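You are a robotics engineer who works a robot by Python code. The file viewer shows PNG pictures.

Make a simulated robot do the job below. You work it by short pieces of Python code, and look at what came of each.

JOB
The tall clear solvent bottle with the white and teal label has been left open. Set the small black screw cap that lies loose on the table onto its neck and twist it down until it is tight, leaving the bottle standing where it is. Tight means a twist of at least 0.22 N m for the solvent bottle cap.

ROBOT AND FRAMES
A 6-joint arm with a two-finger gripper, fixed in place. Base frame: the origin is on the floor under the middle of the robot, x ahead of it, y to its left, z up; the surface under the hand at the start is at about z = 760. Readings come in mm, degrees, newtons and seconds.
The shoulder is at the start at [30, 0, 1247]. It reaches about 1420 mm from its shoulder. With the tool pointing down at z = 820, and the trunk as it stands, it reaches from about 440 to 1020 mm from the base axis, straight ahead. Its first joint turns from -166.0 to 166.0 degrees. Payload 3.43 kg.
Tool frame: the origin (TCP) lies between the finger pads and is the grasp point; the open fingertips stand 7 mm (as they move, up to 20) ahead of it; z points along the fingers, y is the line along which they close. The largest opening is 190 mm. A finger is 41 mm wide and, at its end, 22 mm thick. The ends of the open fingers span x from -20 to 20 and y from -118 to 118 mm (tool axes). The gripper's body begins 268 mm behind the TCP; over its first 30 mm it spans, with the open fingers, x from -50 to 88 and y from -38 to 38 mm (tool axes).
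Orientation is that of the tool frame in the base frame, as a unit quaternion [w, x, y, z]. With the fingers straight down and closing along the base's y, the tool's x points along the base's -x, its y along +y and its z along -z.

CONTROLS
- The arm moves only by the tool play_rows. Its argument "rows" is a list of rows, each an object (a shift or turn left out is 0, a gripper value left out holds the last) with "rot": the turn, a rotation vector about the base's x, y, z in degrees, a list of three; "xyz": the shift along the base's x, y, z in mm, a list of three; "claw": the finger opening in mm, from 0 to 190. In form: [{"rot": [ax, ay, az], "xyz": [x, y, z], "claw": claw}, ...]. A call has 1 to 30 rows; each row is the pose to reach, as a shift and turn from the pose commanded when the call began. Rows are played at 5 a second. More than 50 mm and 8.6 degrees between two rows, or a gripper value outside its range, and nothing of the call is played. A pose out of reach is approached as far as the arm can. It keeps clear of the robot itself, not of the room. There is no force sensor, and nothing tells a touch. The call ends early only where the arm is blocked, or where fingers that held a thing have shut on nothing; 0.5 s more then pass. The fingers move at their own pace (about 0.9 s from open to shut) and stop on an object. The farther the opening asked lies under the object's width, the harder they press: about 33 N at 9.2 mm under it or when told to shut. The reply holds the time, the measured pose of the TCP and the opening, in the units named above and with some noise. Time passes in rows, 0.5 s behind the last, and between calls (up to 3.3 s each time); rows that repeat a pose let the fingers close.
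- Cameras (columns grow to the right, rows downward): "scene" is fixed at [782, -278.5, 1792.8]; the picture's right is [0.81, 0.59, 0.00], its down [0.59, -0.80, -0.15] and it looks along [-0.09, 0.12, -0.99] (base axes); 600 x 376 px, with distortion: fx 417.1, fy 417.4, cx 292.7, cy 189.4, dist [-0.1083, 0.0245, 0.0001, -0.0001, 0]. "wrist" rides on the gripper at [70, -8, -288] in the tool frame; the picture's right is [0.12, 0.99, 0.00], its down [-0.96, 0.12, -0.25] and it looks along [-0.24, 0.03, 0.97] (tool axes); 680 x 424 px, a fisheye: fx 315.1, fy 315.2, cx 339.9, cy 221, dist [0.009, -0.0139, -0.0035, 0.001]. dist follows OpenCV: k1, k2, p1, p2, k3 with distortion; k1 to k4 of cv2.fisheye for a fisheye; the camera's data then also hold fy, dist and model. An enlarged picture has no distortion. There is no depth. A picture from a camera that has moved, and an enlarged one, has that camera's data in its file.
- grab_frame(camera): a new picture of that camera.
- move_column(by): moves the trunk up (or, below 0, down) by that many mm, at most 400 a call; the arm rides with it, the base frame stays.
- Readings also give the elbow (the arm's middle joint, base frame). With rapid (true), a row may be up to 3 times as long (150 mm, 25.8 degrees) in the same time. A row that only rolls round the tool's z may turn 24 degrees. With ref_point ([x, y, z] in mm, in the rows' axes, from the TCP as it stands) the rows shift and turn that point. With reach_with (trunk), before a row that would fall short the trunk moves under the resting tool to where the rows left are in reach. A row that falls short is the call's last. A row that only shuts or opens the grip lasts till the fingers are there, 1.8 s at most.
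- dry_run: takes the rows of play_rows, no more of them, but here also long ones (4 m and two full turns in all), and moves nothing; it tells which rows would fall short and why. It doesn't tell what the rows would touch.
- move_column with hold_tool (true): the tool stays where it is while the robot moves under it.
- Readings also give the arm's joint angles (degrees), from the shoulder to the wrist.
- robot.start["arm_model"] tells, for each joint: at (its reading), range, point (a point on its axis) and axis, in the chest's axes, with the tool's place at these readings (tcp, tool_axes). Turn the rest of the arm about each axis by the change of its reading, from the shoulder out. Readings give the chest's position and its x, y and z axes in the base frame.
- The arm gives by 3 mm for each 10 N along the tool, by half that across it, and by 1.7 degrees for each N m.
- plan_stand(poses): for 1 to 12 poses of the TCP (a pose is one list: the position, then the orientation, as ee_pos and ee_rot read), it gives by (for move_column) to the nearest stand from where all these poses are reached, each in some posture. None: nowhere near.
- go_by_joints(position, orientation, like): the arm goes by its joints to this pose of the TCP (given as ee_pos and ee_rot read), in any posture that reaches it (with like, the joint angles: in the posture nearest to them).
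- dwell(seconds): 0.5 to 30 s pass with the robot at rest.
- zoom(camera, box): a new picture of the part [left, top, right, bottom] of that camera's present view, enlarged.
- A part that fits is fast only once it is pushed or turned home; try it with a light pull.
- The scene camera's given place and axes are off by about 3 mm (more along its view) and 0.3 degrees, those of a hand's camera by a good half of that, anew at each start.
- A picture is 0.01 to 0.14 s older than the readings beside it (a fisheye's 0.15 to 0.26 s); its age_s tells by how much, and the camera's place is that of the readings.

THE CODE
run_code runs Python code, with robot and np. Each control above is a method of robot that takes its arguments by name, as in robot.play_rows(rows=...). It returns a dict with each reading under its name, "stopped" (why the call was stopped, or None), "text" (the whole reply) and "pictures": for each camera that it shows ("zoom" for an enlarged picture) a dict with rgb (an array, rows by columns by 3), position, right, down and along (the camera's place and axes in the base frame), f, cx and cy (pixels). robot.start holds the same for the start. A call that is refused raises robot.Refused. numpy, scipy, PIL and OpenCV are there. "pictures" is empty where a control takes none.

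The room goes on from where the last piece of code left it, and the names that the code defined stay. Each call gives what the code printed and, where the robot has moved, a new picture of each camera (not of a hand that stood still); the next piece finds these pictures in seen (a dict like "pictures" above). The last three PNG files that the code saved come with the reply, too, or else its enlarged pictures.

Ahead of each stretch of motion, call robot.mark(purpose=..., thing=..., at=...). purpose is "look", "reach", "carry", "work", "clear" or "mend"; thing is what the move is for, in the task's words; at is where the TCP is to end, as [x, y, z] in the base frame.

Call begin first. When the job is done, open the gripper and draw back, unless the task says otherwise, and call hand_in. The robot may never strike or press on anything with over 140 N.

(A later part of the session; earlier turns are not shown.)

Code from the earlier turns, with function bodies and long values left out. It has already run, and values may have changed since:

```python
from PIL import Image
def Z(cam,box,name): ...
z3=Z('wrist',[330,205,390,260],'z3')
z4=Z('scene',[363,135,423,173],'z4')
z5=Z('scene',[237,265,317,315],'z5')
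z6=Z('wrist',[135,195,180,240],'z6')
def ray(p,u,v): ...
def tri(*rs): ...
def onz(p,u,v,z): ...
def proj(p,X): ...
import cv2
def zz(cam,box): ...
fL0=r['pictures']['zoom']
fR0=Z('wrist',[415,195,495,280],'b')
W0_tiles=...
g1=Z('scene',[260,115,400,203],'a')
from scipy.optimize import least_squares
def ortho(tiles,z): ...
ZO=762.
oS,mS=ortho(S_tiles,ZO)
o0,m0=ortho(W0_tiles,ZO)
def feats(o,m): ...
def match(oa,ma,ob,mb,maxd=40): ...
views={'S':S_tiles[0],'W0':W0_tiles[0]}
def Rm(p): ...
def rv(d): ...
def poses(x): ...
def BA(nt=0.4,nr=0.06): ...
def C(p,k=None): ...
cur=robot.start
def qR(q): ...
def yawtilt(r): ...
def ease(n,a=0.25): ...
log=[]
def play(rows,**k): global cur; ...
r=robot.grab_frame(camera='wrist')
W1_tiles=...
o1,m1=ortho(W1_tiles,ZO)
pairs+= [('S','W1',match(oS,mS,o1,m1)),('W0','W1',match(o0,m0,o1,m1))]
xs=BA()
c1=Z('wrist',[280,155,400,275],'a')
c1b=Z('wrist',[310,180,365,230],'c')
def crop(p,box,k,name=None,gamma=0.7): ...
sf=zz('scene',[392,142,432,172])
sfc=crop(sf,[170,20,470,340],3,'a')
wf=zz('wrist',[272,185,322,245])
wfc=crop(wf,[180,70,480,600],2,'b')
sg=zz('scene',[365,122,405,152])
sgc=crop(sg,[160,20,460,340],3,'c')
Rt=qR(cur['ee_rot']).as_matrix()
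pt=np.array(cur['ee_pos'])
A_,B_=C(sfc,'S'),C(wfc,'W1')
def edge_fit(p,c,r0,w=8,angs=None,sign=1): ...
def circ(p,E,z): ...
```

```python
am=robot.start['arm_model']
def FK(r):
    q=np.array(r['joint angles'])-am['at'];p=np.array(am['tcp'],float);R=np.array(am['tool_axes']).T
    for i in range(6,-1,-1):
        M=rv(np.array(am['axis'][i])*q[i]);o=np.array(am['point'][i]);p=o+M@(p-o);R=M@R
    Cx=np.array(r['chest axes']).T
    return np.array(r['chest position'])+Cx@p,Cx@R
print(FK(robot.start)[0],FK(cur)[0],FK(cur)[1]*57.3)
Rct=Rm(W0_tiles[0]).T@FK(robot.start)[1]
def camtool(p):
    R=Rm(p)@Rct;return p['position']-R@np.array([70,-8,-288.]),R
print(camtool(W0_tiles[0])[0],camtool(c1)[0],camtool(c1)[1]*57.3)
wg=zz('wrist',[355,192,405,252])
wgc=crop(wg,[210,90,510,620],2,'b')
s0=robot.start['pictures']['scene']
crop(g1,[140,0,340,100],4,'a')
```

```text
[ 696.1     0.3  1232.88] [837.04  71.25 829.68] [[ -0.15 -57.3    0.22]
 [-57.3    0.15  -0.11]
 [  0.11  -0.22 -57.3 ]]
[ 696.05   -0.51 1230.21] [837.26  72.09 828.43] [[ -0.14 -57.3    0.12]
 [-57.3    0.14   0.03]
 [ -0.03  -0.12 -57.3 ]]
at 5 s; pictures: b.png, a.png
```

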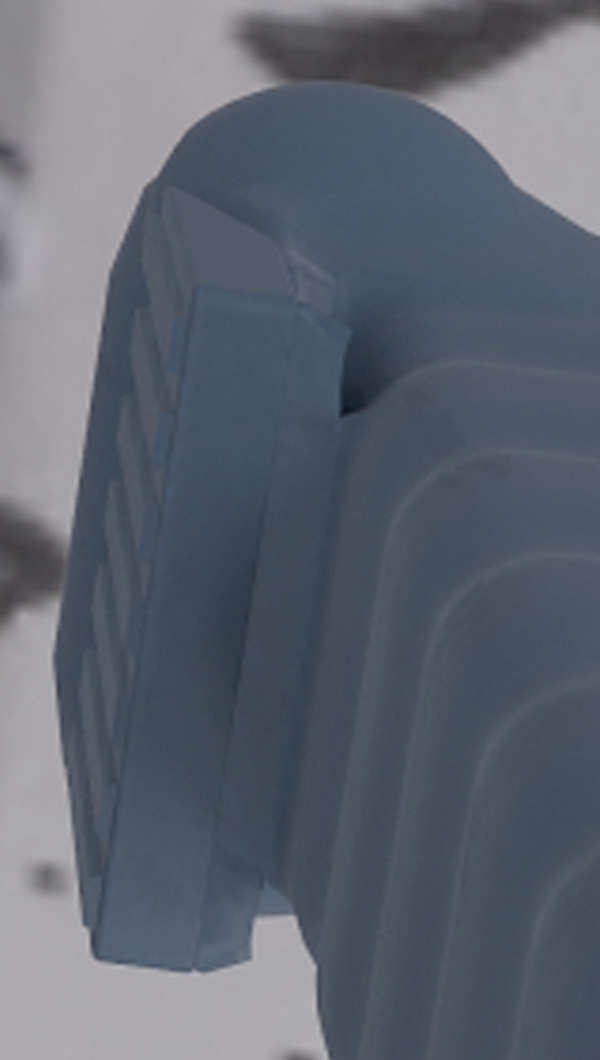

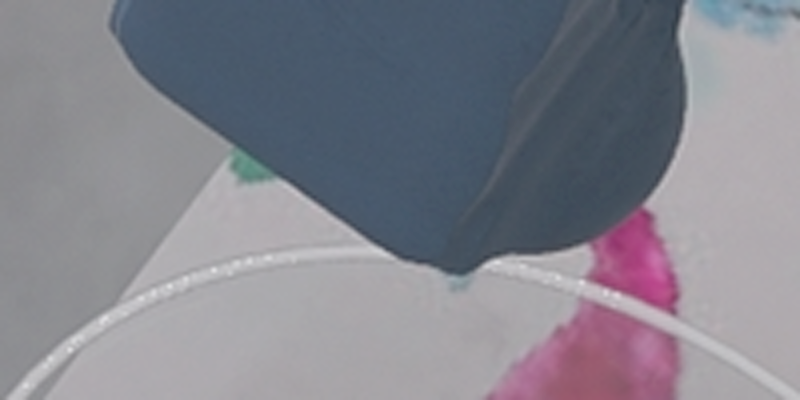

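```python
A2,B2=C(sgc,'S'),C(wgc,'W1')
for a,b in [((810,266),(97,961)),((470,722),(195,288)),((415,580),(340,417)),((390,683),(295,280)),((350,838),(172,187)),((803,295),(85,925))]:
    X,e=tri(ray(A2,*a),ray(B2,*b));print(X,e,Rt.T@(X-pt))
# symmetric fit in the wrist view alone
pc,Rc=camtool(c1)
def tray(P_,uv):
    o,d=ray(P_,*uv);return Rc.T@(o-pc),Rc.T@d
for nm,L,R_ in [('top far',(405,990),(97,961)),('top near',(465,308),(195,288)),('low near',(495,213),(172,187)),('low2 near',(522,310),(111,275)),('low2 far',(485,712),(55,655)),('round',(318,68),(345,81))]:
    o,d=tray(B_,L);o,e=tray(B2,R_);print(nm,o,(d/d[2]*1000)[:2],(e/e[2]*1000)[:2])
pc0,Rc0=camtool(fL0)
for nm,L,R_ in [('top far',(491,567),(159,501)),('top near',(502,256),(221,199)),('low near',(507,210),(219,151)),('low2 far',(514,445),(151,370)),('round',(420,146),(295,105))]:
    o,d=ray(C(fL0,'W0'),*L);o,e=ray(C(fR0,'W0'),*R_);d=Rc0.T@d;e=Rc0.T@e;print(nm,(d/d[2]*1000)[:2],(e/e[2]*1000)[:2])
```

```text
[806.1  89.2 859.3] [0.24, 0.24] [-18.31  31.56 -31.59]
[805.9  52.7 858.5] [0.49, 0.49] [ 18.19  31.66 -30.79]
[797.7  58.3 859. ] [0.16, 0.16] [ 12.61  39.88 -31.31]
[800.6  52.  857.7] [0.65, 0.65] [ 18.9   36.96 -30.  ]
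[804.4  52.2 830.3] [0.01, 0.01] [18.69 33.24 -2.59]
[806.8  87.7 858.4] [0.32, 0.32] [-16.81  30.86 -30.69]
top far [  69.88   -5.37 -286.43] [-339.47  -88.78] [-339.48  142.62]
top near [  69.88   -5.37 -286.43] [-195.42  -89.82] [-195.47  141.68]
low near [  69.88   -5.37 -286.43] [-175.59  -85.69] [-175.59  134.05]
low2 near [  69.88   -5.37 -286.43] [-194.45  -78.47] [-194.86  124.51]
low2 far [  69.88   -5.37 -286.43] [-278.21  -77.96] [-274.93  124.57]
round [  69.88   -5.37 -286.43] [-150.98 -123.17] [-150.21  165.1 ]
top far [-351.25 -319.96] [-351.75  377.81]
top near [-204.15 -320.44] [-204.75  377.03]
low near [-183.06 -319.01] [-182.94  371.6 ]
low2 far [-291.28 -311.64] [-288.7   361.46]
round [-159.1  -358.47] [-158.04  401.15]
at 5 s; pictures: none, as the robot has not moved
```

```python
d=np.array([1.5,-0.5,-36.])
play([{'xyz':(d*u).tolist(),'claw':float(58-8*u)} for u in ease(4)])
```

```text
clock: 5.7
ee_pos: [839.9, 68.3, 789.4]
ee_rot: [-0.001, -0.707, 0.708, -0.001]
opening: 51.2
joint angles: [-4.9, 57.8, 0.0, 83.2, -0.1, 39.0, -84.8]
elbow: [534.0, 42.2, 1514.6]
joints allow a turn about the tool's z of: [250.0, -80.0]
trunk travel left (down, up): [-224.0, 216.0]
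chest position: [1.6, 0.4, 1245.9]
chest axes: [[1.0, -0.0001, -0.0011], [0.0001, 1.0, 0.0], [0.0011, 0.0, 1.0]]
yaw,tilt (np.float64(89.92), array([-0.  , -0.16])) stopped None
at 6 s; pictures: scene, wrist
```

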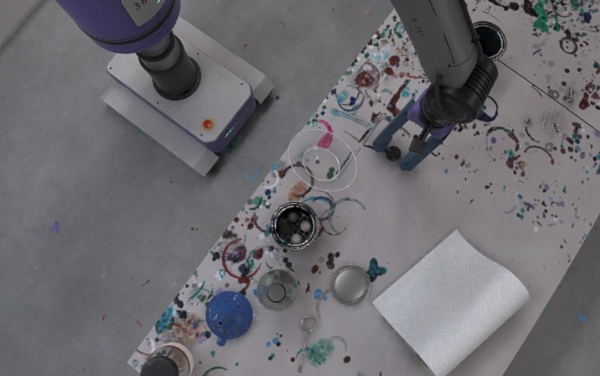

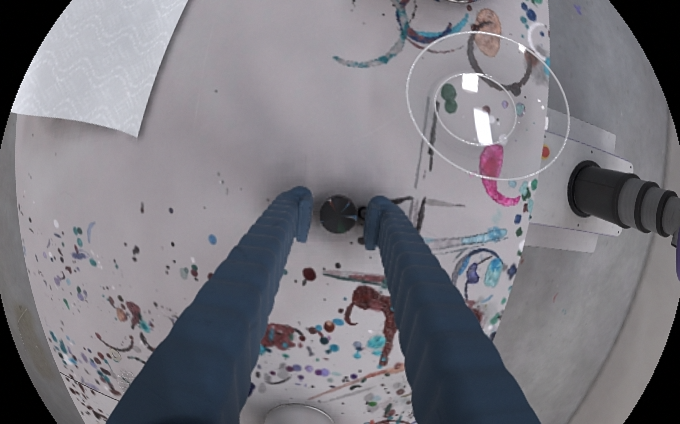

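```python
def addview(k,boxes,withs=('S',)):
    global xs
    T=[zz('wrist',b) for b in boxes];o,m=ortho(T,ZO);views[k]=T[0];OR[k]=(o,m)
    for w in withs:pairs.append((w,k,match(*OR[w],o,m)))
    xs=BA()
OR={'S':(oS,mS),'W0':(o0,m0),'W1':(o1,m1)}
addview('W2',[[x,y,x+150,y+150] for x,y in [(310,0),(400,0),(390,140),(390,250),(260,150),(240,270),(110,200),(60,250)]],('S','W0'))
c2=Z('wrist',[280,160,400,280],'a')
s2=Z('scene',[360,122,440,178],'b')
pc,Rc=camtool(c2);print(pc,Rc*57.3)
print('cap in tool',Rc.T@(np.array([837.45,70.15,780.3])-pc))
```

```text
614 matches, rms mm [0.15 0.13]
611 matches, rms mm [0.18 0.18]
cost 490.06701624690055 table 763.89 +- 1.99
scene [-0.09  1.64 -2.58 -0.21  0.05  0.02] [1.02 0.62 2.05 0.02 0.02 0.14]
mount [ 1.94  0.07  0.99  0.08 -0.03 -0.02] [0.46 0.64 1.87 0.03 0.05 0.14]
[[ 0.06  0.03 -0.07  0.01 -0.04 -0.05]
 [ 0.23 -0.98 -1.96 -0.03  0.01 -0.07]
 [-0.28  0.93  2.   -0.02 -0.03  0.12]]
a (680, 680, 3) {'position': array([ 848.2,   -2.1, 1077.9]), 'right': array([-0.99, -0.11,  0.  ]), 'down': array([-0.11,  0.96,  0.25]), 'along': array([-0.03,  0.24, -0.97]), 'f': 1743.4, 'cx': 339.5, 'cy': 345.7, 'age_s': 0.187}
b (377, 600, 3) {'position': array([ 782. , -278.5, 1792.8]), 'right': array([0.81, 0.59, 0.  ]), 'down': array([ 0.59, -0.8 , -0.15]), 'along': array([-0.09,  0.12, -0.99]), 'f': 2753.4, 'cx': -417.1, 'cy': 451.8, 'age_s': 0.101}
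[839.36  68.   789.95] [[ -0.29 -57.3   -0.24]
 [-57.3    0.29   0.01]
 [ -0.01   0.24 -57.3 ]]
cap in tool [-2.14  1.88  9.66]
at 6 s; pictures: a.png, b.png
```

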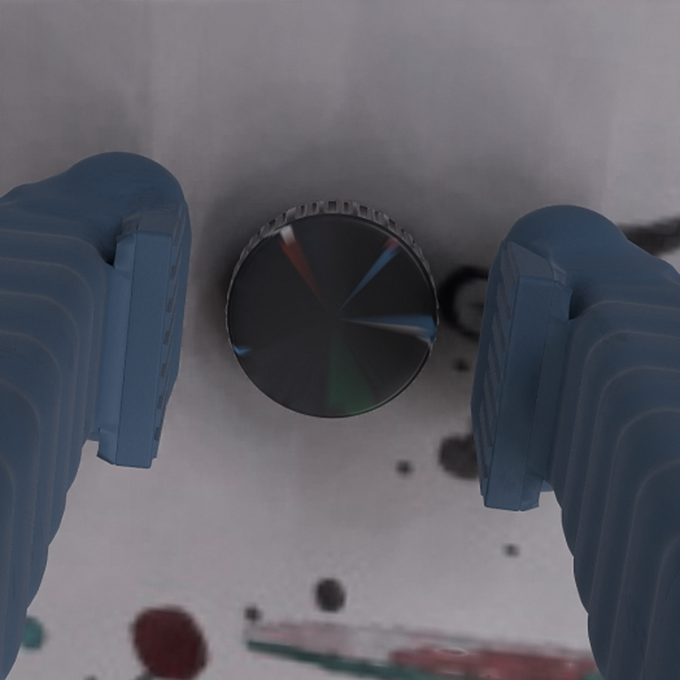

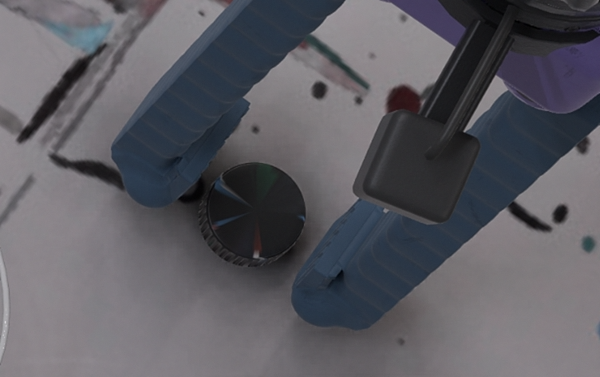

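```python
SIG={'W0':(.3,.04),'W1':(4,.4),'W2':(.6,.08)}
def BA():
    sig=np.r_[4,3,3,5,.3,.3,.3,1.8,1.8,2.5,.18,.18,.18,np.concatenate([np.repeat(SIG.get(k,(1.5,.2)),3) for k in views if k!='S'])]
    x0=np.zeros(len(sig));x0[0]=760
    def res(x):
        P=poses(x);rs=[(x-x0)/sig]
        for a,b,(A,B) in pairs:
            q=[]
            for k,G in((a,A),(b,B)):
                d=(G-views[k]['position'])@Rm(views[k])@P[k][1].T;c=P[k][0]
                q.append(c[:2]+d[:,:2]*((x[0]-c[2])/d[:,2])[:,None])
            rs.append((q[0]-q[1]).ravel()/(0.2*max(1,np.sqrt(len(A)/150))))
        return np.concatenate(rs)
    s=least_squares(res,x0,x_scale=sig)
    sd=np.sqrt(np.diag(np.linalg.inv(s.jac.T@s.jac)))
    print('cost',s.cost,'table',s.x[0].round(2),'+-',sd[0].round(2));print('scene',s.x[1:7],sd[1:7]);print('mount',s.x[7:13],sd[7:13]);print(s.x[13:].reshape(-1,6))
    return s.x
xs=BA()
capT,e=tri(ray(C(z4,'S'),308,180),ray(C(z3,'W0'),344,350),ray(C(c1b,'W1'),343,352));print(capT,e)
print('ring',tri(ray(C(z5,'S'),294.5,207),ray(C(z6,'W0'),313,350)))
cc,_=circ(C(c2,'W2'),edge_fit(c2,(332,315),103,angs=range(30,180,4)),capT[2]);print(cc,_)
# cap relative to the camera, in tool axes
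P2=C(c2,'W2');print('cam in tool',Rc.T@(P2['position']-pc),'cap in tool',Rc.T@(np.r_[cc[:2],capT[2]]-pc))
sg2=crop(zz('scene',[363,125,403,155]),[160,20,460,340],3,'a')
wg2=crop(zz('wrist',[351,192,401,252]),[210,90,510,620],2,'b')
wf2=crop(zz('wrist',[276,185,326,245]),[180,70,480,600],2,'c')
```

```text
cost 460.69187846807904 table 762.06 +- 2.08
scene [ 0.59  0.19 -1.47 -0.21  0.05  0.02] [1.06 0.76 2.05 0.02 0.02 0.14]
mount [ 1.23  0.36  0.63  0.05 -0.03 -0.  ] [0.56 0.69 1.88 0.04 0.05 0.14]
[[ 0.02  0.01 -0.16  0.01 -0.01 -0.03]
 [ 0.39 -1.96 -3.21 -0.05  0.01 -0.05]
 [-0.11 -0.    0.67 -0.05 -0.03  0.13]]
[839.2  68.8 775.6] [0.37, 0.16, 0.37]
ring (array([ 800.6, -360. ,  980.1]), [0.07, 0.07])
[839.24  68.87  18.66] 0.0110965882275611
cam in tool [  69.65   -6.6  -288.15] cap in tool [-0.87  0.07 14.35]
at 6 s; pictures: a.png, b.png, c.png
```

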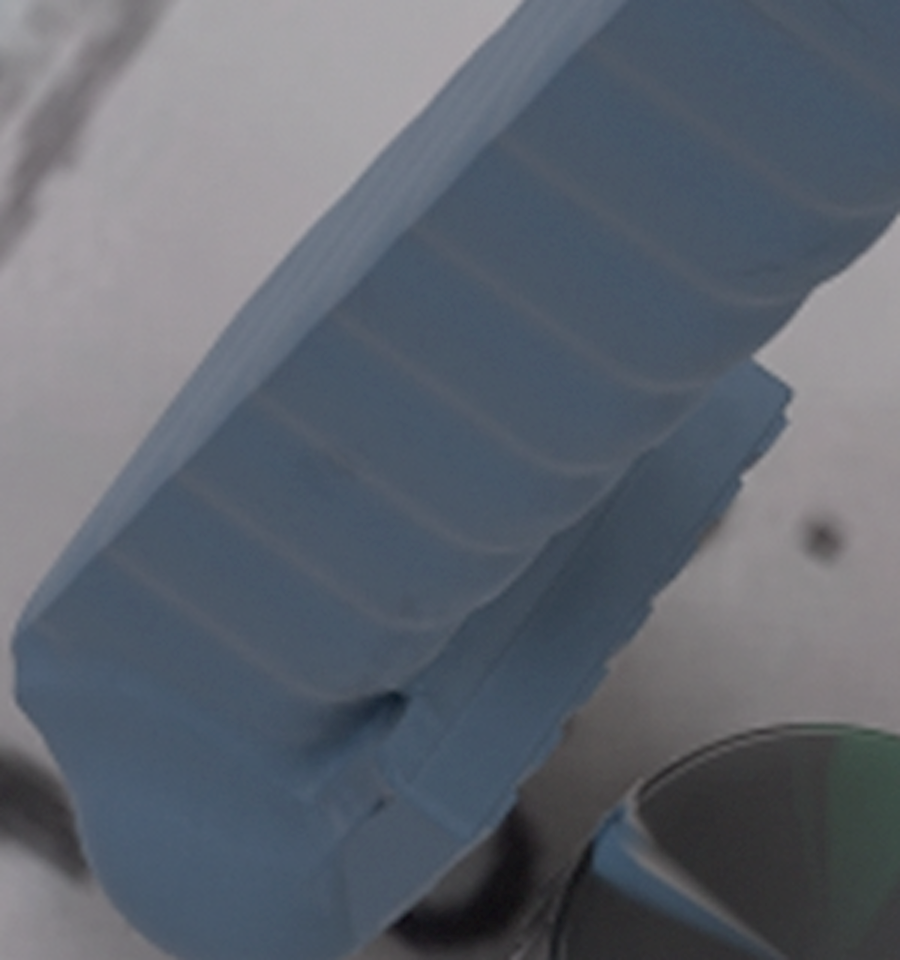

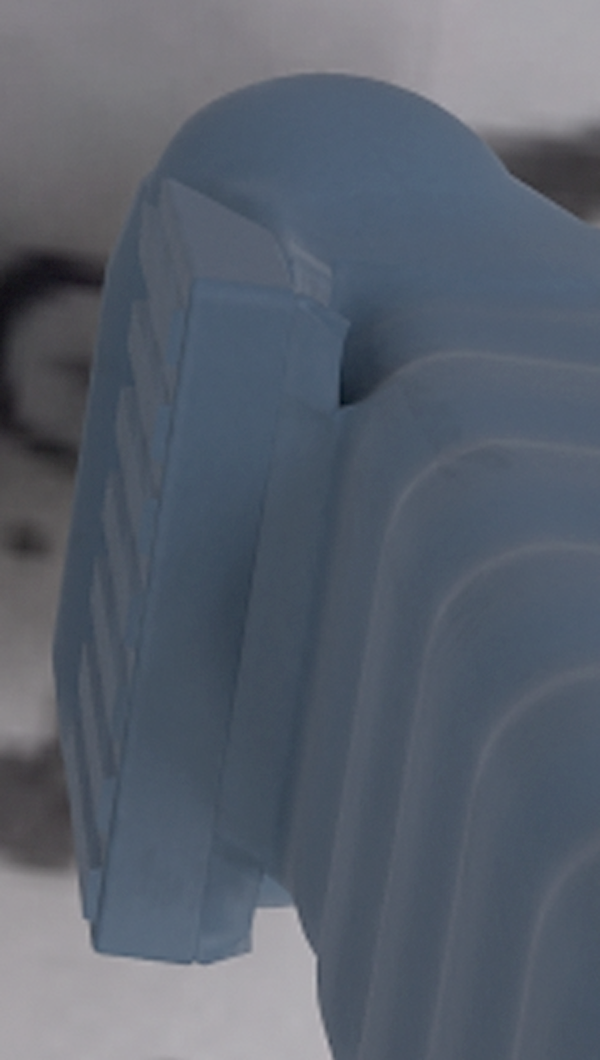

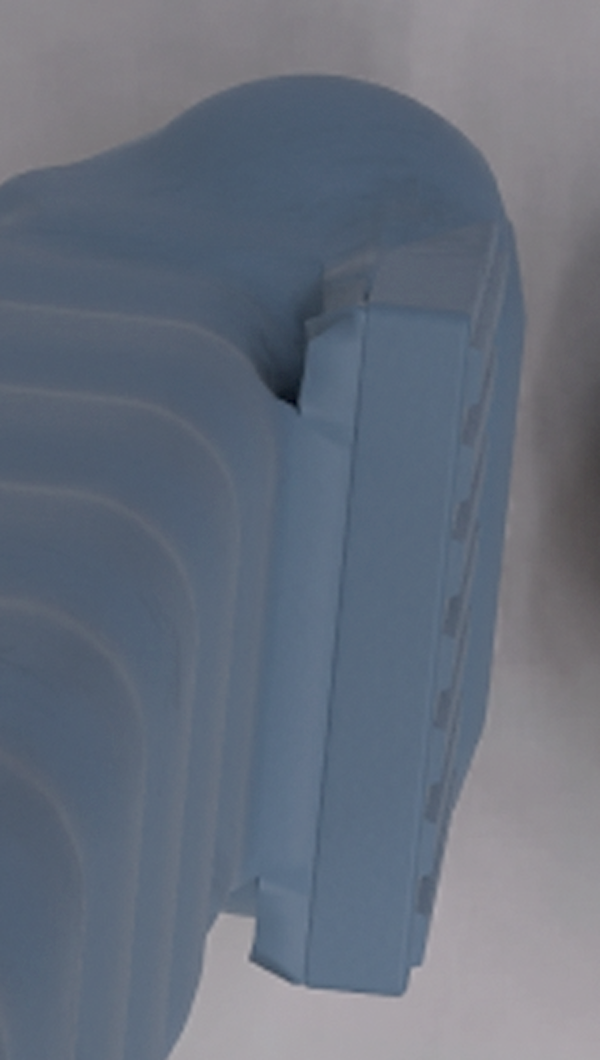

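```python
A2,B2=C(sg2,'S'),C(wg2,'W2')
for a,b in [((792,394),(95,953)),((463,836),(192,280)),((408,697),(339,408)),((385,802),(293,272)),((349,945),(168,178)),((787,421),(84,917))]:
    X,e=tri(ray(A2,*a),ray(B2,*b));print(X,e,Rc.T@(X-pc))
A2,B2=C(sgc,'S'),C(wgc,'W1')
for a,b in [((810,266),(97,961)),((470,722),(195,288)),((415,580),(340,417)),((390,683),(295,280)),((350,838),(172,187)),((803,295),(85,925))]:
    X,e=tri(ray(A2,*a),ray(B2,*b));print(X,e)
```

```text
[812.8  86.4 817.7] [0.36, 0.36] [-18.27  26.77 -27.64]
[812.4  49.8 815.5] [0.07, 0.07] [ 18.33  26.98 -25.44]
[804.1  55.2 816.8] [0.28, 0.28] [ 12.98  35.31 -26.71]
[807.1  48.9 814.9] [0.08, 0.08] [ 19.26  32.27 -24.82]
[811.1  49.4 786.1] [0.36, 0.36] [18.75 28.15  3.96]
[813.6  84.7 817.2] [0.21, 0.21] [-16.57  25.96 -27.14]
[807.7  88.1 855.4] [0.25, 0.25]
[807.4  51.3 854.6] [0.49, 0.49]
[799.2  56.9 855.1] [0.16, 0.16]
[802.1  50.6 853.8] [0.66, 0.66]
[806.   50.9 826.1] [0.01, 0.01]
[808.4  86.5 854.6] [0.34, 0.34]
at 6 s; pictures: none, as the robot has not moved
```

```python
play([{'xyz':[0,0.5,-4.5],'claw':50},{'xyz':[0,0.7,-6.5],'claw':46},{'xyz':[0,0.7,-6.5],'claw':22}])
c3=Z('wrist',[295,175,385,265],'a')
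s3=Z('scene',[360,122,440,178],'b')
print(camtool(c3))
```

```text
clock: 6.9
ee_pos: [838.9, 71.0, 792.5]
ee_rot: [-0.001, -0.706, 0.708, -0.001]
opening: 22.9
joint angles: [-5.0, 57.7, 0.0, 83.1, -0.2, 39.2, -84.7]
elbow: [531.6, 43.8, 1516.5]
joints allow a turn about the tool's z of: [250.0, -80.0]
trunk travel left (down, up): [-224.0, 216.0]
chest position: [-0.1, 1.4, 1245.8]
chest axes: [[1.0, 0.0, 0.0002], [0.0, 1.0, 0.0001], [-0.0002, -0.0001, 1.0]]
yaw,tilt (np.float64(89.84), array([-0.  , -0.16])) stopped None
a (680, 680, 3) {'position': array([ 846.9,   -0.9, 1079.5]), 'right': array([-0.99, -0.12, -0.  ]), 'down': array([-0.11,  0.96,  0.25]), 'along': array([-0.03,  0.24, -0.97]), 'f': 2348.8, 'cx': 338.8, 'cy': 347.2, 'age_s': 0.199}
b (377, 600, 3) {'position': array([ 782. , -278.5, 1792.8]), 'right': array([0.81, 0.59, 0.  ]), 'down': array([ 0.59, -0.8 , -0.15]), 'along': array([-0.09,  0.12, -0.99]), 'f': 2753.4, 'cx': -417.1, 'cy': 451.8, 'age_s': 0.114}
(array([839.04,  69.07, 791.49]), array([[-0., -1., -0.],
       [-1.,  0., -0.],
       [ 0.,  0., -1.]]))
at 7 s; pictures: scene, wrist, a.png, b.png
```

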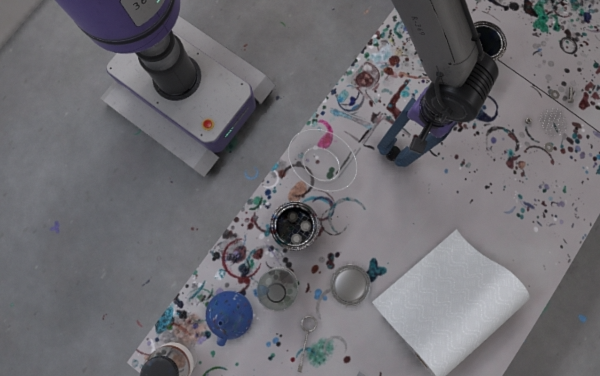

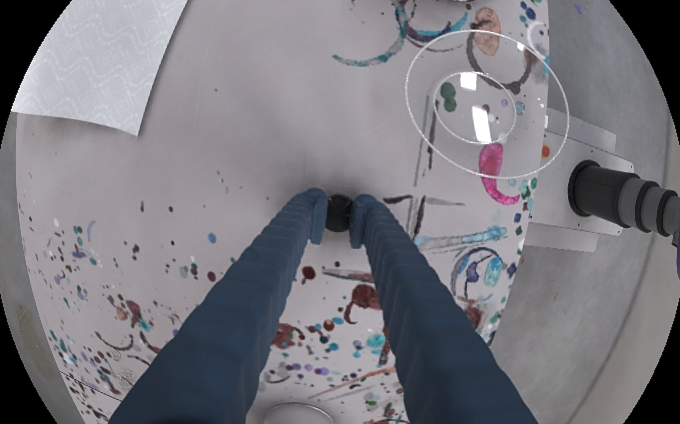

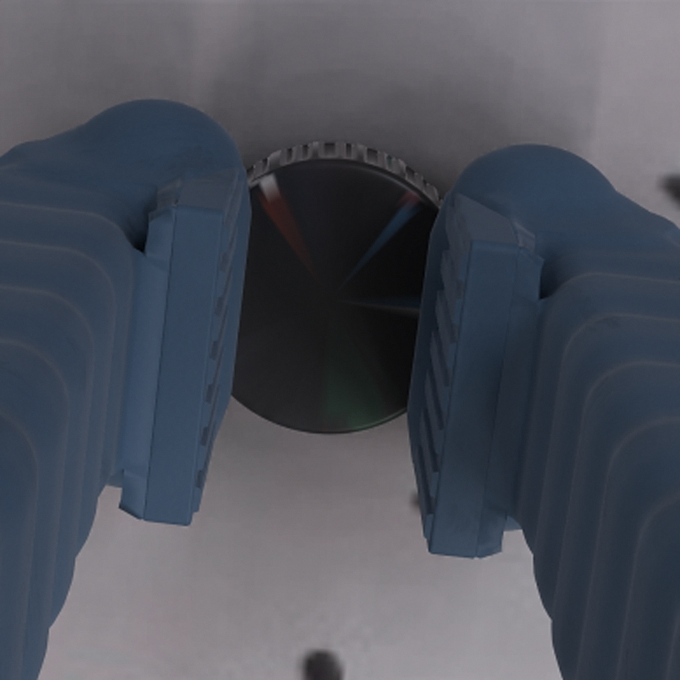

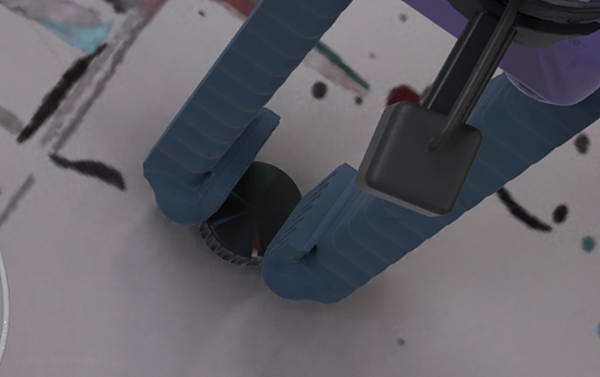

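```python
robot.mark(purpose='mend',thing='small black screw cap',at=[839.3,68.8,780.5])
play([{'xyz':[0,0,8],'claw':24},{'xyz':[0,0,7],'claw':46},{'xyz':[0,0,2],'claw':46},{'xyz':[0,0,-2.5],'claw':46}])
c4=Z('wrist',[295,175,385,265],'a')
s4=Z('scene',[360,122,440,178],'b')
print(camtool(c4)[0])
```

```text
clock: 7.9
ee_pos: [838.6, 70.0, 780.3]
ee_rot: [-0.001, -0.706, 0.708, 0.0]
opening: 45.7
joint angles: [-5.0, 58.4, 0.0, 83.2, -0.2, 38.5, -84.7]
elbow: [533.1, 42.7, 1506.6]
joints allow a turn about the tool's z of: [250.0, -80.0]
trunk travel left (down, up): [-224.0, 216.0]
chest position: [1.4, 0.8, 1245.4]
chest axes: [[1.0, 0.0, -0.0012], [0.0, 1.0, -0.0001], [0.0012, 0.0001, 1.0]]
yaw,tilt (np.float64(89.84), array([-0.08, -0.08])) stopped None
a (680, 680, 3) {'position': array([ 847.3,   -0.9, 1068.3]), 'right': array([-0.99, -0.12,  0.  ]), 'down': array([-0.11,  0.96,  0.25]), 'along': array([-0.03,  0.25, -0.97]), 'f': 2348.8, 'cx': 338.8, 'cy': 347.2, 'age_s': 0.212}
b (377, 600, 3) {'position': array([ 782. , -278.5, 1792.8]), 'right': array([0.81, 0.59, 0.  ]), 'down': array([ 0.59, -0.8 , -0.15]), 'along': array([-0.09,  0.12, -0.99]), 'f': 2753.4, 'cx': -417.1, 'cy': 451.8, 'age_s': 0.093}
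[838.7   69.5  780.41]
at 8 s; pictures: scene, wrist, a.png, b.png
```

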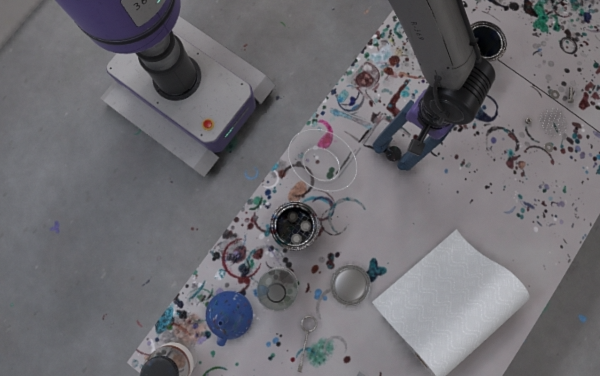

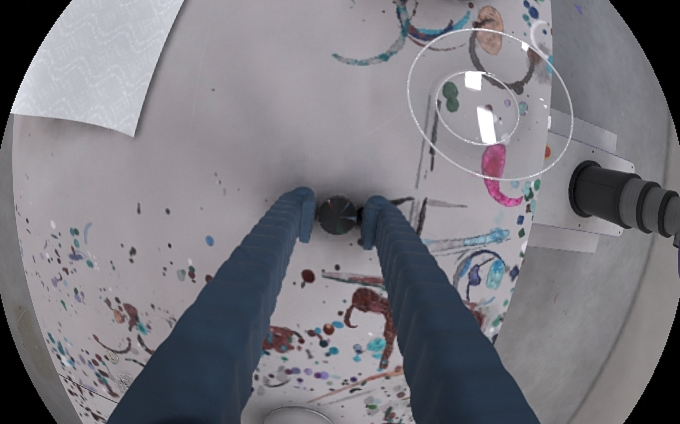

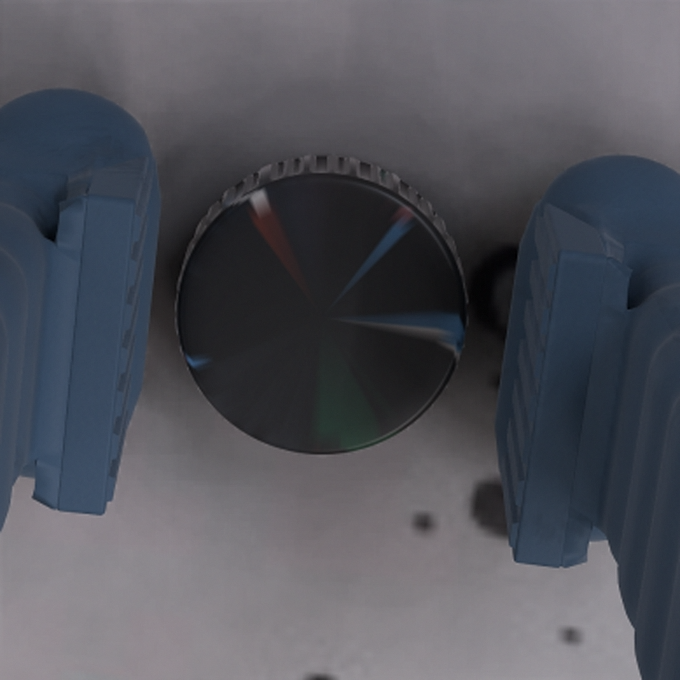

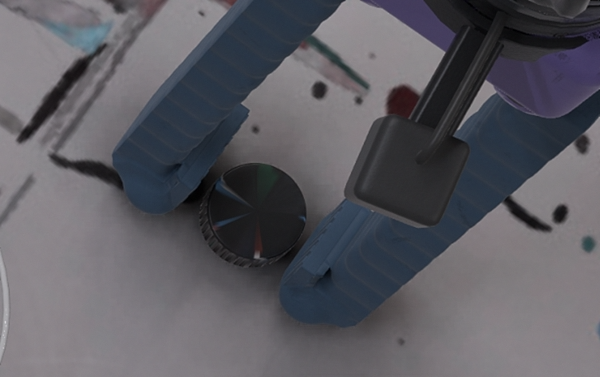

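```python
SIG['W3']=(.8,.1)
addview('W3',[[x,y,x+150,y+150] for x,y in [(310,0),(400,0),(390,140),(390,250),(260,150),(240,270),(110,200),(60,250)]],('S','W0'))
capT,e=tri(ray(C(z4,'S'),308,180),ray(C(z3,'W0'),344,350),ray(C(c1b,'W1'),343,352));print(capT,e)
pc,Rc=camtool(c4)
cc,_=circ(C(c4,'W3'),edge_fit(c4,(322,313),142,angs=range(30,180,4)),capT[2]);print(cc,_)
P2=C(c4,'W3');print('cam in tool',Rc.T@(P2['position']-pc),'cap in tool',Rc.T@(np.r_[cc[:2],capT[2]]-pc))
crop(s3,[130,110,370,320],4,'a');crop(s4,[100,100,380,340],4,'b');
```

```text
602 matches, rms mm [0.15 0.13]
603 matches, rms mm [0.17 0.17]
cost 655.9630276994891 table 760.73 +- 2.03
scene [ 0.62 -0.48 -0.56 -0.22  0.05  0.03] [1.03 0.66 2.03 0.02 0.01 0.14]
mount [ 1.17  0.06  0.18  0.06 -0.03 -0.  ] [0.5  0.65 1.88 0.03 0.05 0.14]
[[ 0.01  0.02 -0.25  0.   -0.02 -0.04]
 [ 0.4  -1.69 -4.16 -0.04  0.01 -0.05]
 [-0.09  0.26 -0.35 -0.05 -0.03  0.13]
 [ 0.04 -0.47  2.53 -0.1   0.02  0.02]]
[839.3  68.8 774.3] [0.37, 0.16, 0.37]
[839.66  68.9   18.69] 0.014089212054630096
cam in tool [  70.5    -6.86 -290.37] cap in tool [ 0.61 -0.98  6.11]
at 8 s; pictures: a.png, b.png
```

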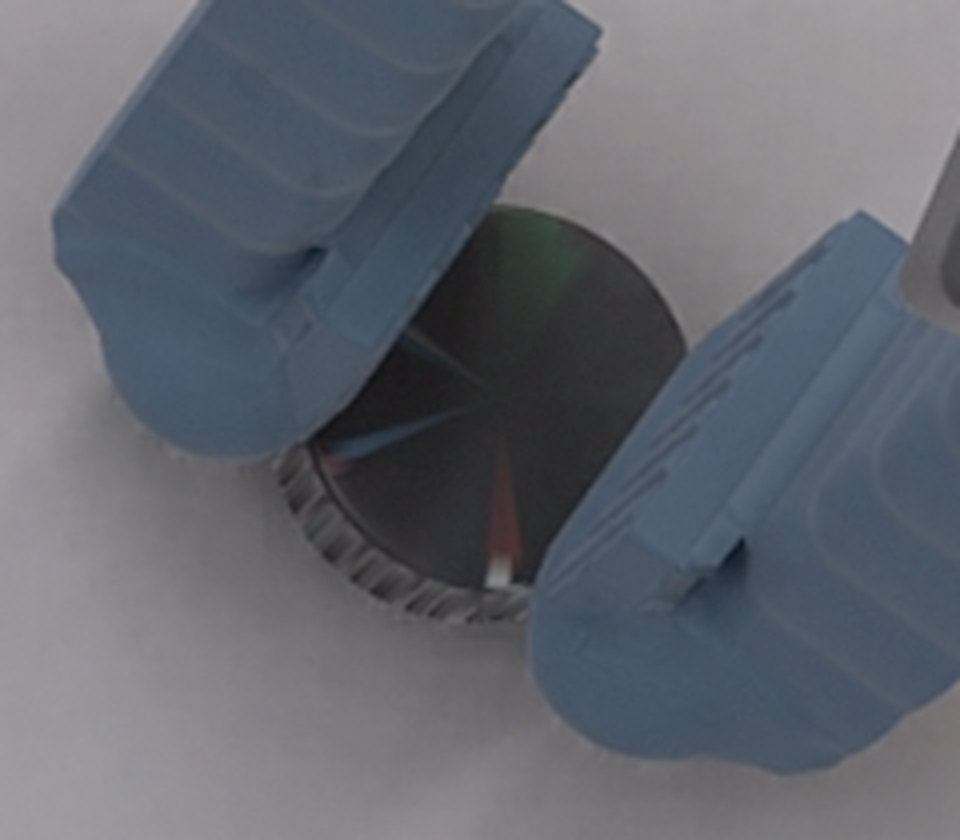

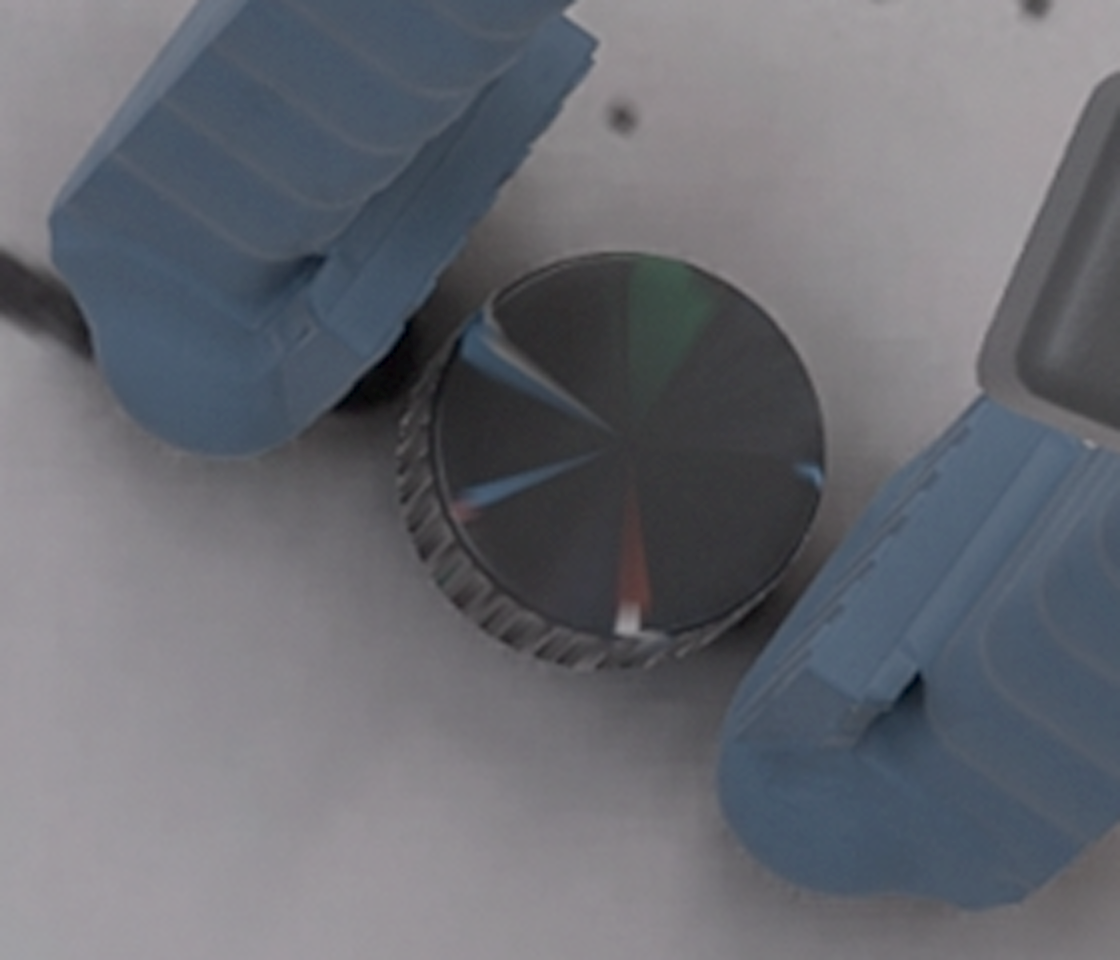

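```python
def dwell(t=0.5):
    global cur
    cur=robot.dwell(seconds=t);log.append(cur);print(cur['text']);print(yawtilt(cur))
dwell()
SIG['W3']=(4,.4);SIG['W2']=(3,.3);SIG['W4']=(.4,.05)
addview('W4',[[x,y,x+150,y+150] for x,y in [(310,0),(400,0),(390,140),(390,250),(260,150),(240,270),(110,200),(60,250)]],('S','W0'))
c5=Z('wrist',[295,175,385,265],'a')
capT,e=tri(ray(C(z4,'S'),308,180),ray(C(z3,'W0'),344,350),ray(C(c1b,'W1'),343,352));print(capT,e)
pc,Rc=camtool(c5);print(pc,[FK(r)[0] for r in log])
cc,_=circ(C(c5,'W4'),edge_fit(c5,(322,315),143,w=12,angs=range(30,180,4)),capT[2]);print(cc,_)
P2=C(c5,'W4');print('cam in tool',Rc.T@(P2['position']-pc),'cap in tool',Rc.T@(np.r_[cc[:2],capT[2]]-pc))
```

```text
clock: 8.4
ee_pos: [838.6, 69.9, 780.6]
ee_rot: [-0.001, -0.706, 0.708, 0.0]
opening: 45.7
joint angles: [-5.0, 58.4, 0.0, 83.3, -0.2, 38.4, -84.8]
elbow: [536.7, 43.4, 1510.7]
trunk travel left (down, up): [-224.0, 216.0]
chest position: [1.3, 0.8, 1245.5]
chest axes: [[1.0, 0.0, -0.0011], [0.0, 1.0, -0.0001], [0.0011, 0.0001, 1.0]]
(np.float64(89.84), array([-0.08, -0.08]))
601 matches, rms mm [0.15 0.13]
598 matches, rms mm [0.18 0.18]
cost 834.8407510376171 table 762.78 +- 2.0
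scene [ 0.59  1.07 -2.03 -0.21  0.05  0.04] [1.01 0.59 2.01 0.01 0.01 0.14]
mount [ 1.76  0.38  0.78  0.08 -0.02  0.  ] [0.46 0.63 1.87 0.03 0.05 0.14]
[[ 0.03  0.01 -0.29 -0.01 -0.05 -0.02]
 [ 0.73 -1.44 -2.81 -0.02 -0.   -0.04]
 [ 0.23  0.52  1.13 -0.02 -0.04  0.14]
 [ 0.37 -0.2   4.03 -0.07  0.01  0.03]
 [-0.08 -0.04  0.46 -0.08  0.01  0.03]]
a (680, 680, 3) {'position': array([ 847. ,   -0.9, 1068.6]), 'right': array([-0.99, -0.12,  0.  ]), 'down': array([-0.11,  0.96,  0.25]), 'along': array([-0.03,  0.25, -0.97]), 'f': 2348.8, 'cx': 338.8, 'cy': 347.2, 'age_s': 0.187}
[839.   69.3 776.3] [0.37, 0.16, 0.37]
[838.68  69.54 780.72] [array([837.04,  71.25, 829.68]), array([839.58,  69.1 , 791.97]), array([838.98,  71.24, 794.92]), array([838.06,  70.41, 782.89]), array([837.47,  70.36, 782.54])]
[839.34  69.3   18.62] 0.012713109822090729
cam in tool [  69.69   -6.1  -287.8 ] cap in tool [ 0.25 -0.67  4.42]
at 8 s; pictures: scene, wrist, a.png
```

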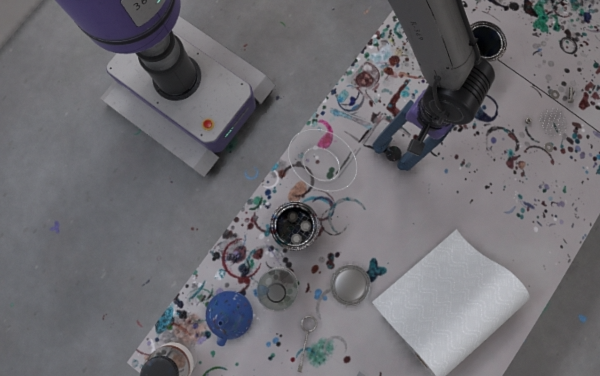

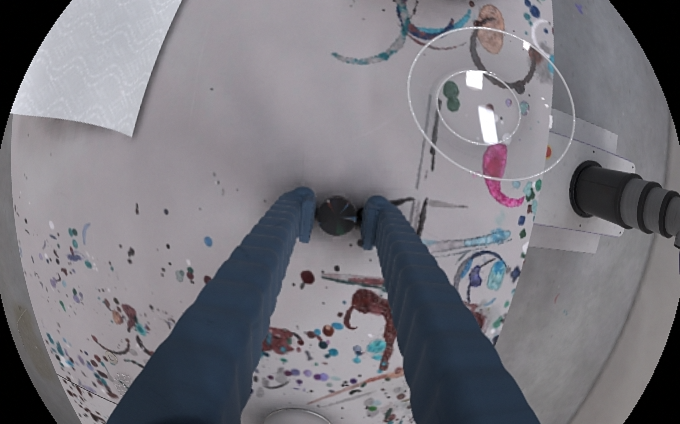

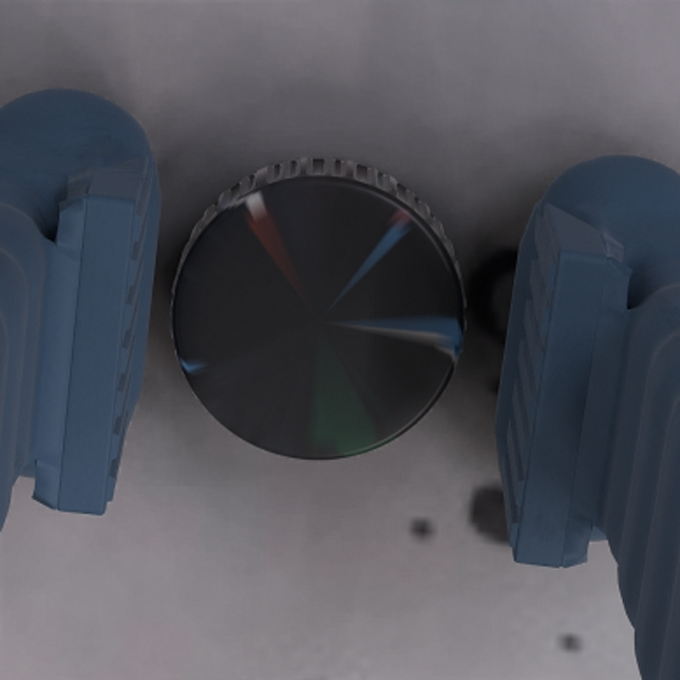

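```python
robot.mark(purpose='reach',thing='small black screw cap',at=[839,69.5,780.5])
play([{'claw':38},{'claw':33},{'claw':29}])
c6=Z('wrist',[295,175,385,265],'a')
s6=Z('scene',[360,122,440,178],'b')
print(camtool(c6)[0])
```

```text
clock: 10.1
ee_pos: [839.1, 70.5, 780.7]
ee_rot: [-0.002, -0.706, 0.708, 0.001]
opening: 37.5
joint angles: [-5.0, 58.5, 0.0, 82.9, -0.2, 38.8, -84.7]
elbow: [536.8, 45.4, 1505.8]
joints allow a turn about the tool's z of: [250.0, -80.0]
trunk travel left (down, up): [-224.0, 216.0]
chest position: [1.3, 0.7, 1245.5]
chest axes: [[1.0, 0.0, -0.0011], [0.0, 1.0, 0.0], [0.0011, 0.0, 1.0]]
yaw,tilt (np.float64(89.84), array([-0.24, -0.08])) stopped None
a (680, 680, 3) {'position': array([ 849.3,    0.2, 1068. ]), 'right': array([-0.99, -0.12,  0.  ]), 'down': array([-0.11,  0.96,  0.25]), 'along': array([-0.03,  0.25, -0.97]), 'f': 2348.8, 'cx': 338.8, 'cy': 347.2, 'age_s': 0.181}
b (377, 600, 3) {'position': array([ 782. , -278.5, 1792.8]), 'right': array([0.81, 0.59, 0.  ]), 'down': array([ 0.59, -0.8 , -0.15]), 'along': array([-0.09,  0.12, -0.99]), 'f': 2753.4, 'cx': -417.1, 'cy': 451.8, 'age_s': 0.095}
[839.93  70.57 780.13]
at 10 s; pictures: scene, wrist, a.png, b.png
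```

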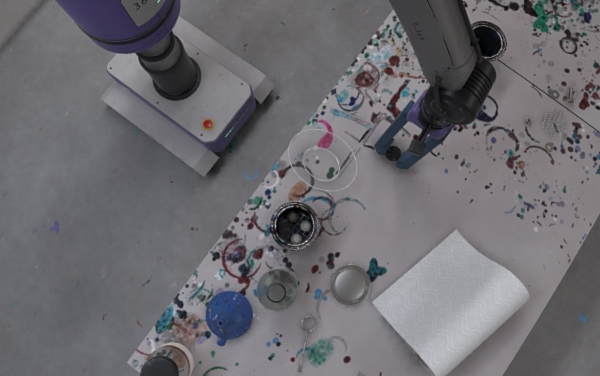

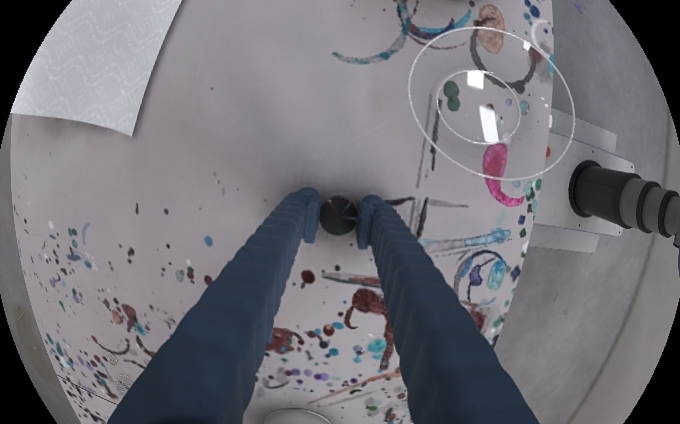

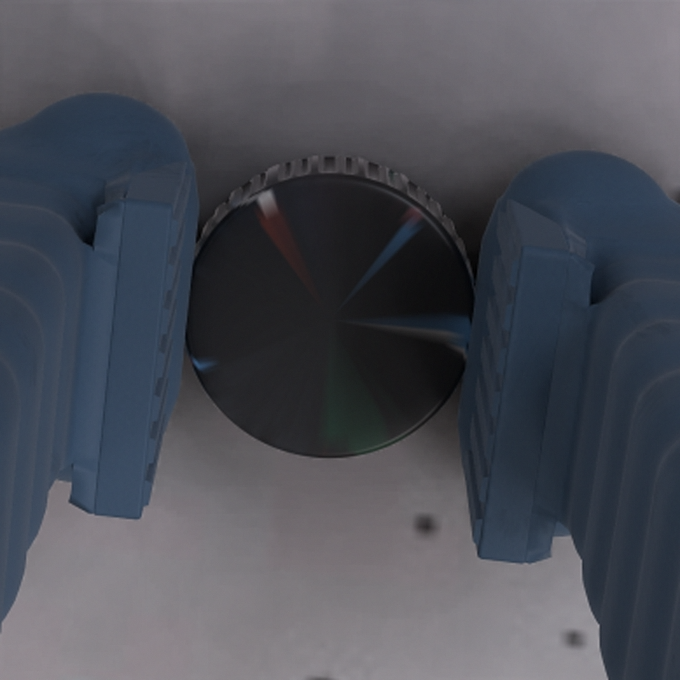

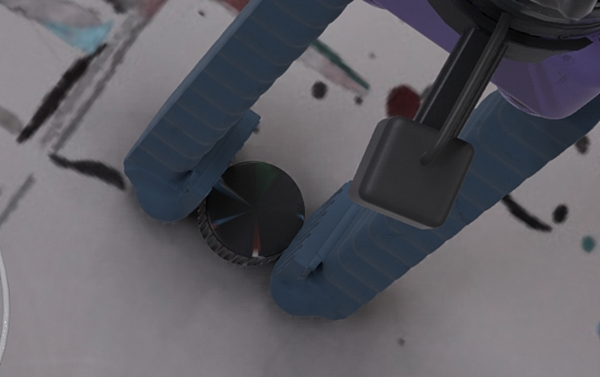

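```python
def fit_circle3d(obs,x0):
    def res(x):
        return np.concatenate([np.linalg.norm(np.array([onz(p,u,v,x[2])[:2] for u,v in E])-x[:2],axis=1)-x[3] for p,E in obs])
    s=least_squares(res,x0,loss='soft_l1',f_scale=.1);return s.x,np.median(abs(s.fun))
from scipy.ndimage import map_coordinates
def edges3(p,X,r,angs,w=1.2,sign=1,blur=0.8):
    g=cv2.GaussianBlur(cv2.cvtColor(p['rgb'],cv2.COLOR_RGB2GRAY).astype(np.float32),(0,0),blur);out=[]
    for a in np.radians(angs):
        rr=np.linspace(r-w,r+w,80);uv=proj(p,np.array(X)+np.c_[rr*np.cos(a),rr*np.sin(a),0*rr])
        v=map_coordinates(g,[uv[:,1],uv[:,0]],order=1);out.append(uv[np.argmax(sign*np.gradient(v))])
    return np.array(out)
def draw(p,circs,name,k=1,box=None,gamma=1):
    h,w=p['rgb'].shape[:2];q=crop(p,box or [0,0,w,h],k,gamma=gamma);im=q['rgb'].copy();a=np.radians(np.arange(0,360,6))
    for X,r,col in circs:
        for u,v in proj(q,np.array(X)+np.c_[r*np.cos(a),r*np.sin(a),0*a]):cv2.circle(im,(int(round(u)),int(round(v))),1,col,-1)
    Image.fromarray(im).save(name+'.png')
ring,e=tri(ray(C(z5,'S'),294.5,207),ray(C(z6,'W0'),313,350));print(ring,e)
print('ring r',circ(C(z5,'S'),edges3(C(z5,'S'),ring,19,range(0,360,6)),ring[2]))
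q=crop(z6,[160,230,440,470],4,gamma=1);g=q['rgb'].astype(float).mean(2);g=cv2.GaussianBlur(g,(0,0),3)
Image.fromarray(np.clip((g-105)*6,0,255).astype(np.uint8)).save('a.png')
draw(C(z6,'W0'),[(ring,19,(255,0,0)),(ring+[0,0,9],18.2,(0,255,0))],'b',4,[160,230,440,470])
def capintool(p,guess=(0,0,4.5),angs=list(range(130,232,3))):
    P=C(p);pc,Rc=camtool(p);q=dict(P);q['position']=Rc.T@(P['position']-pc)
    for k in('right','down','along'):q[k]=Rc.T@P[k]
    return q
q6=capintool(c6);q5=capintool(c5)
for q in(q5,q6):print(circ(q,edges3(q,[0.3,-0.3,4.5],18.6,range(130,232,3),w=2),4.5))
draw(q6,[([0.5,0.3,4.5],18.6,(255,0,0)),([0.5,0.3,18],18.6,(0,255,0))],'c',2,[130,110,530,510],0.6)
```

```text
[ 800.5 -359.1  980.5] [0.08, 0.08]
ring r (array([ 800.41, -358.87,   18.97]), np.float64(0.032634206280997446))
(array([-0.18, -0.86, 18.59]), np.float64(0.02021562686707057))
(array([ 0.24,  0.54, 18.56]), np.float64(0.01837714176520855))
at 10 s; pictures: a.png, b.png, c.png
```

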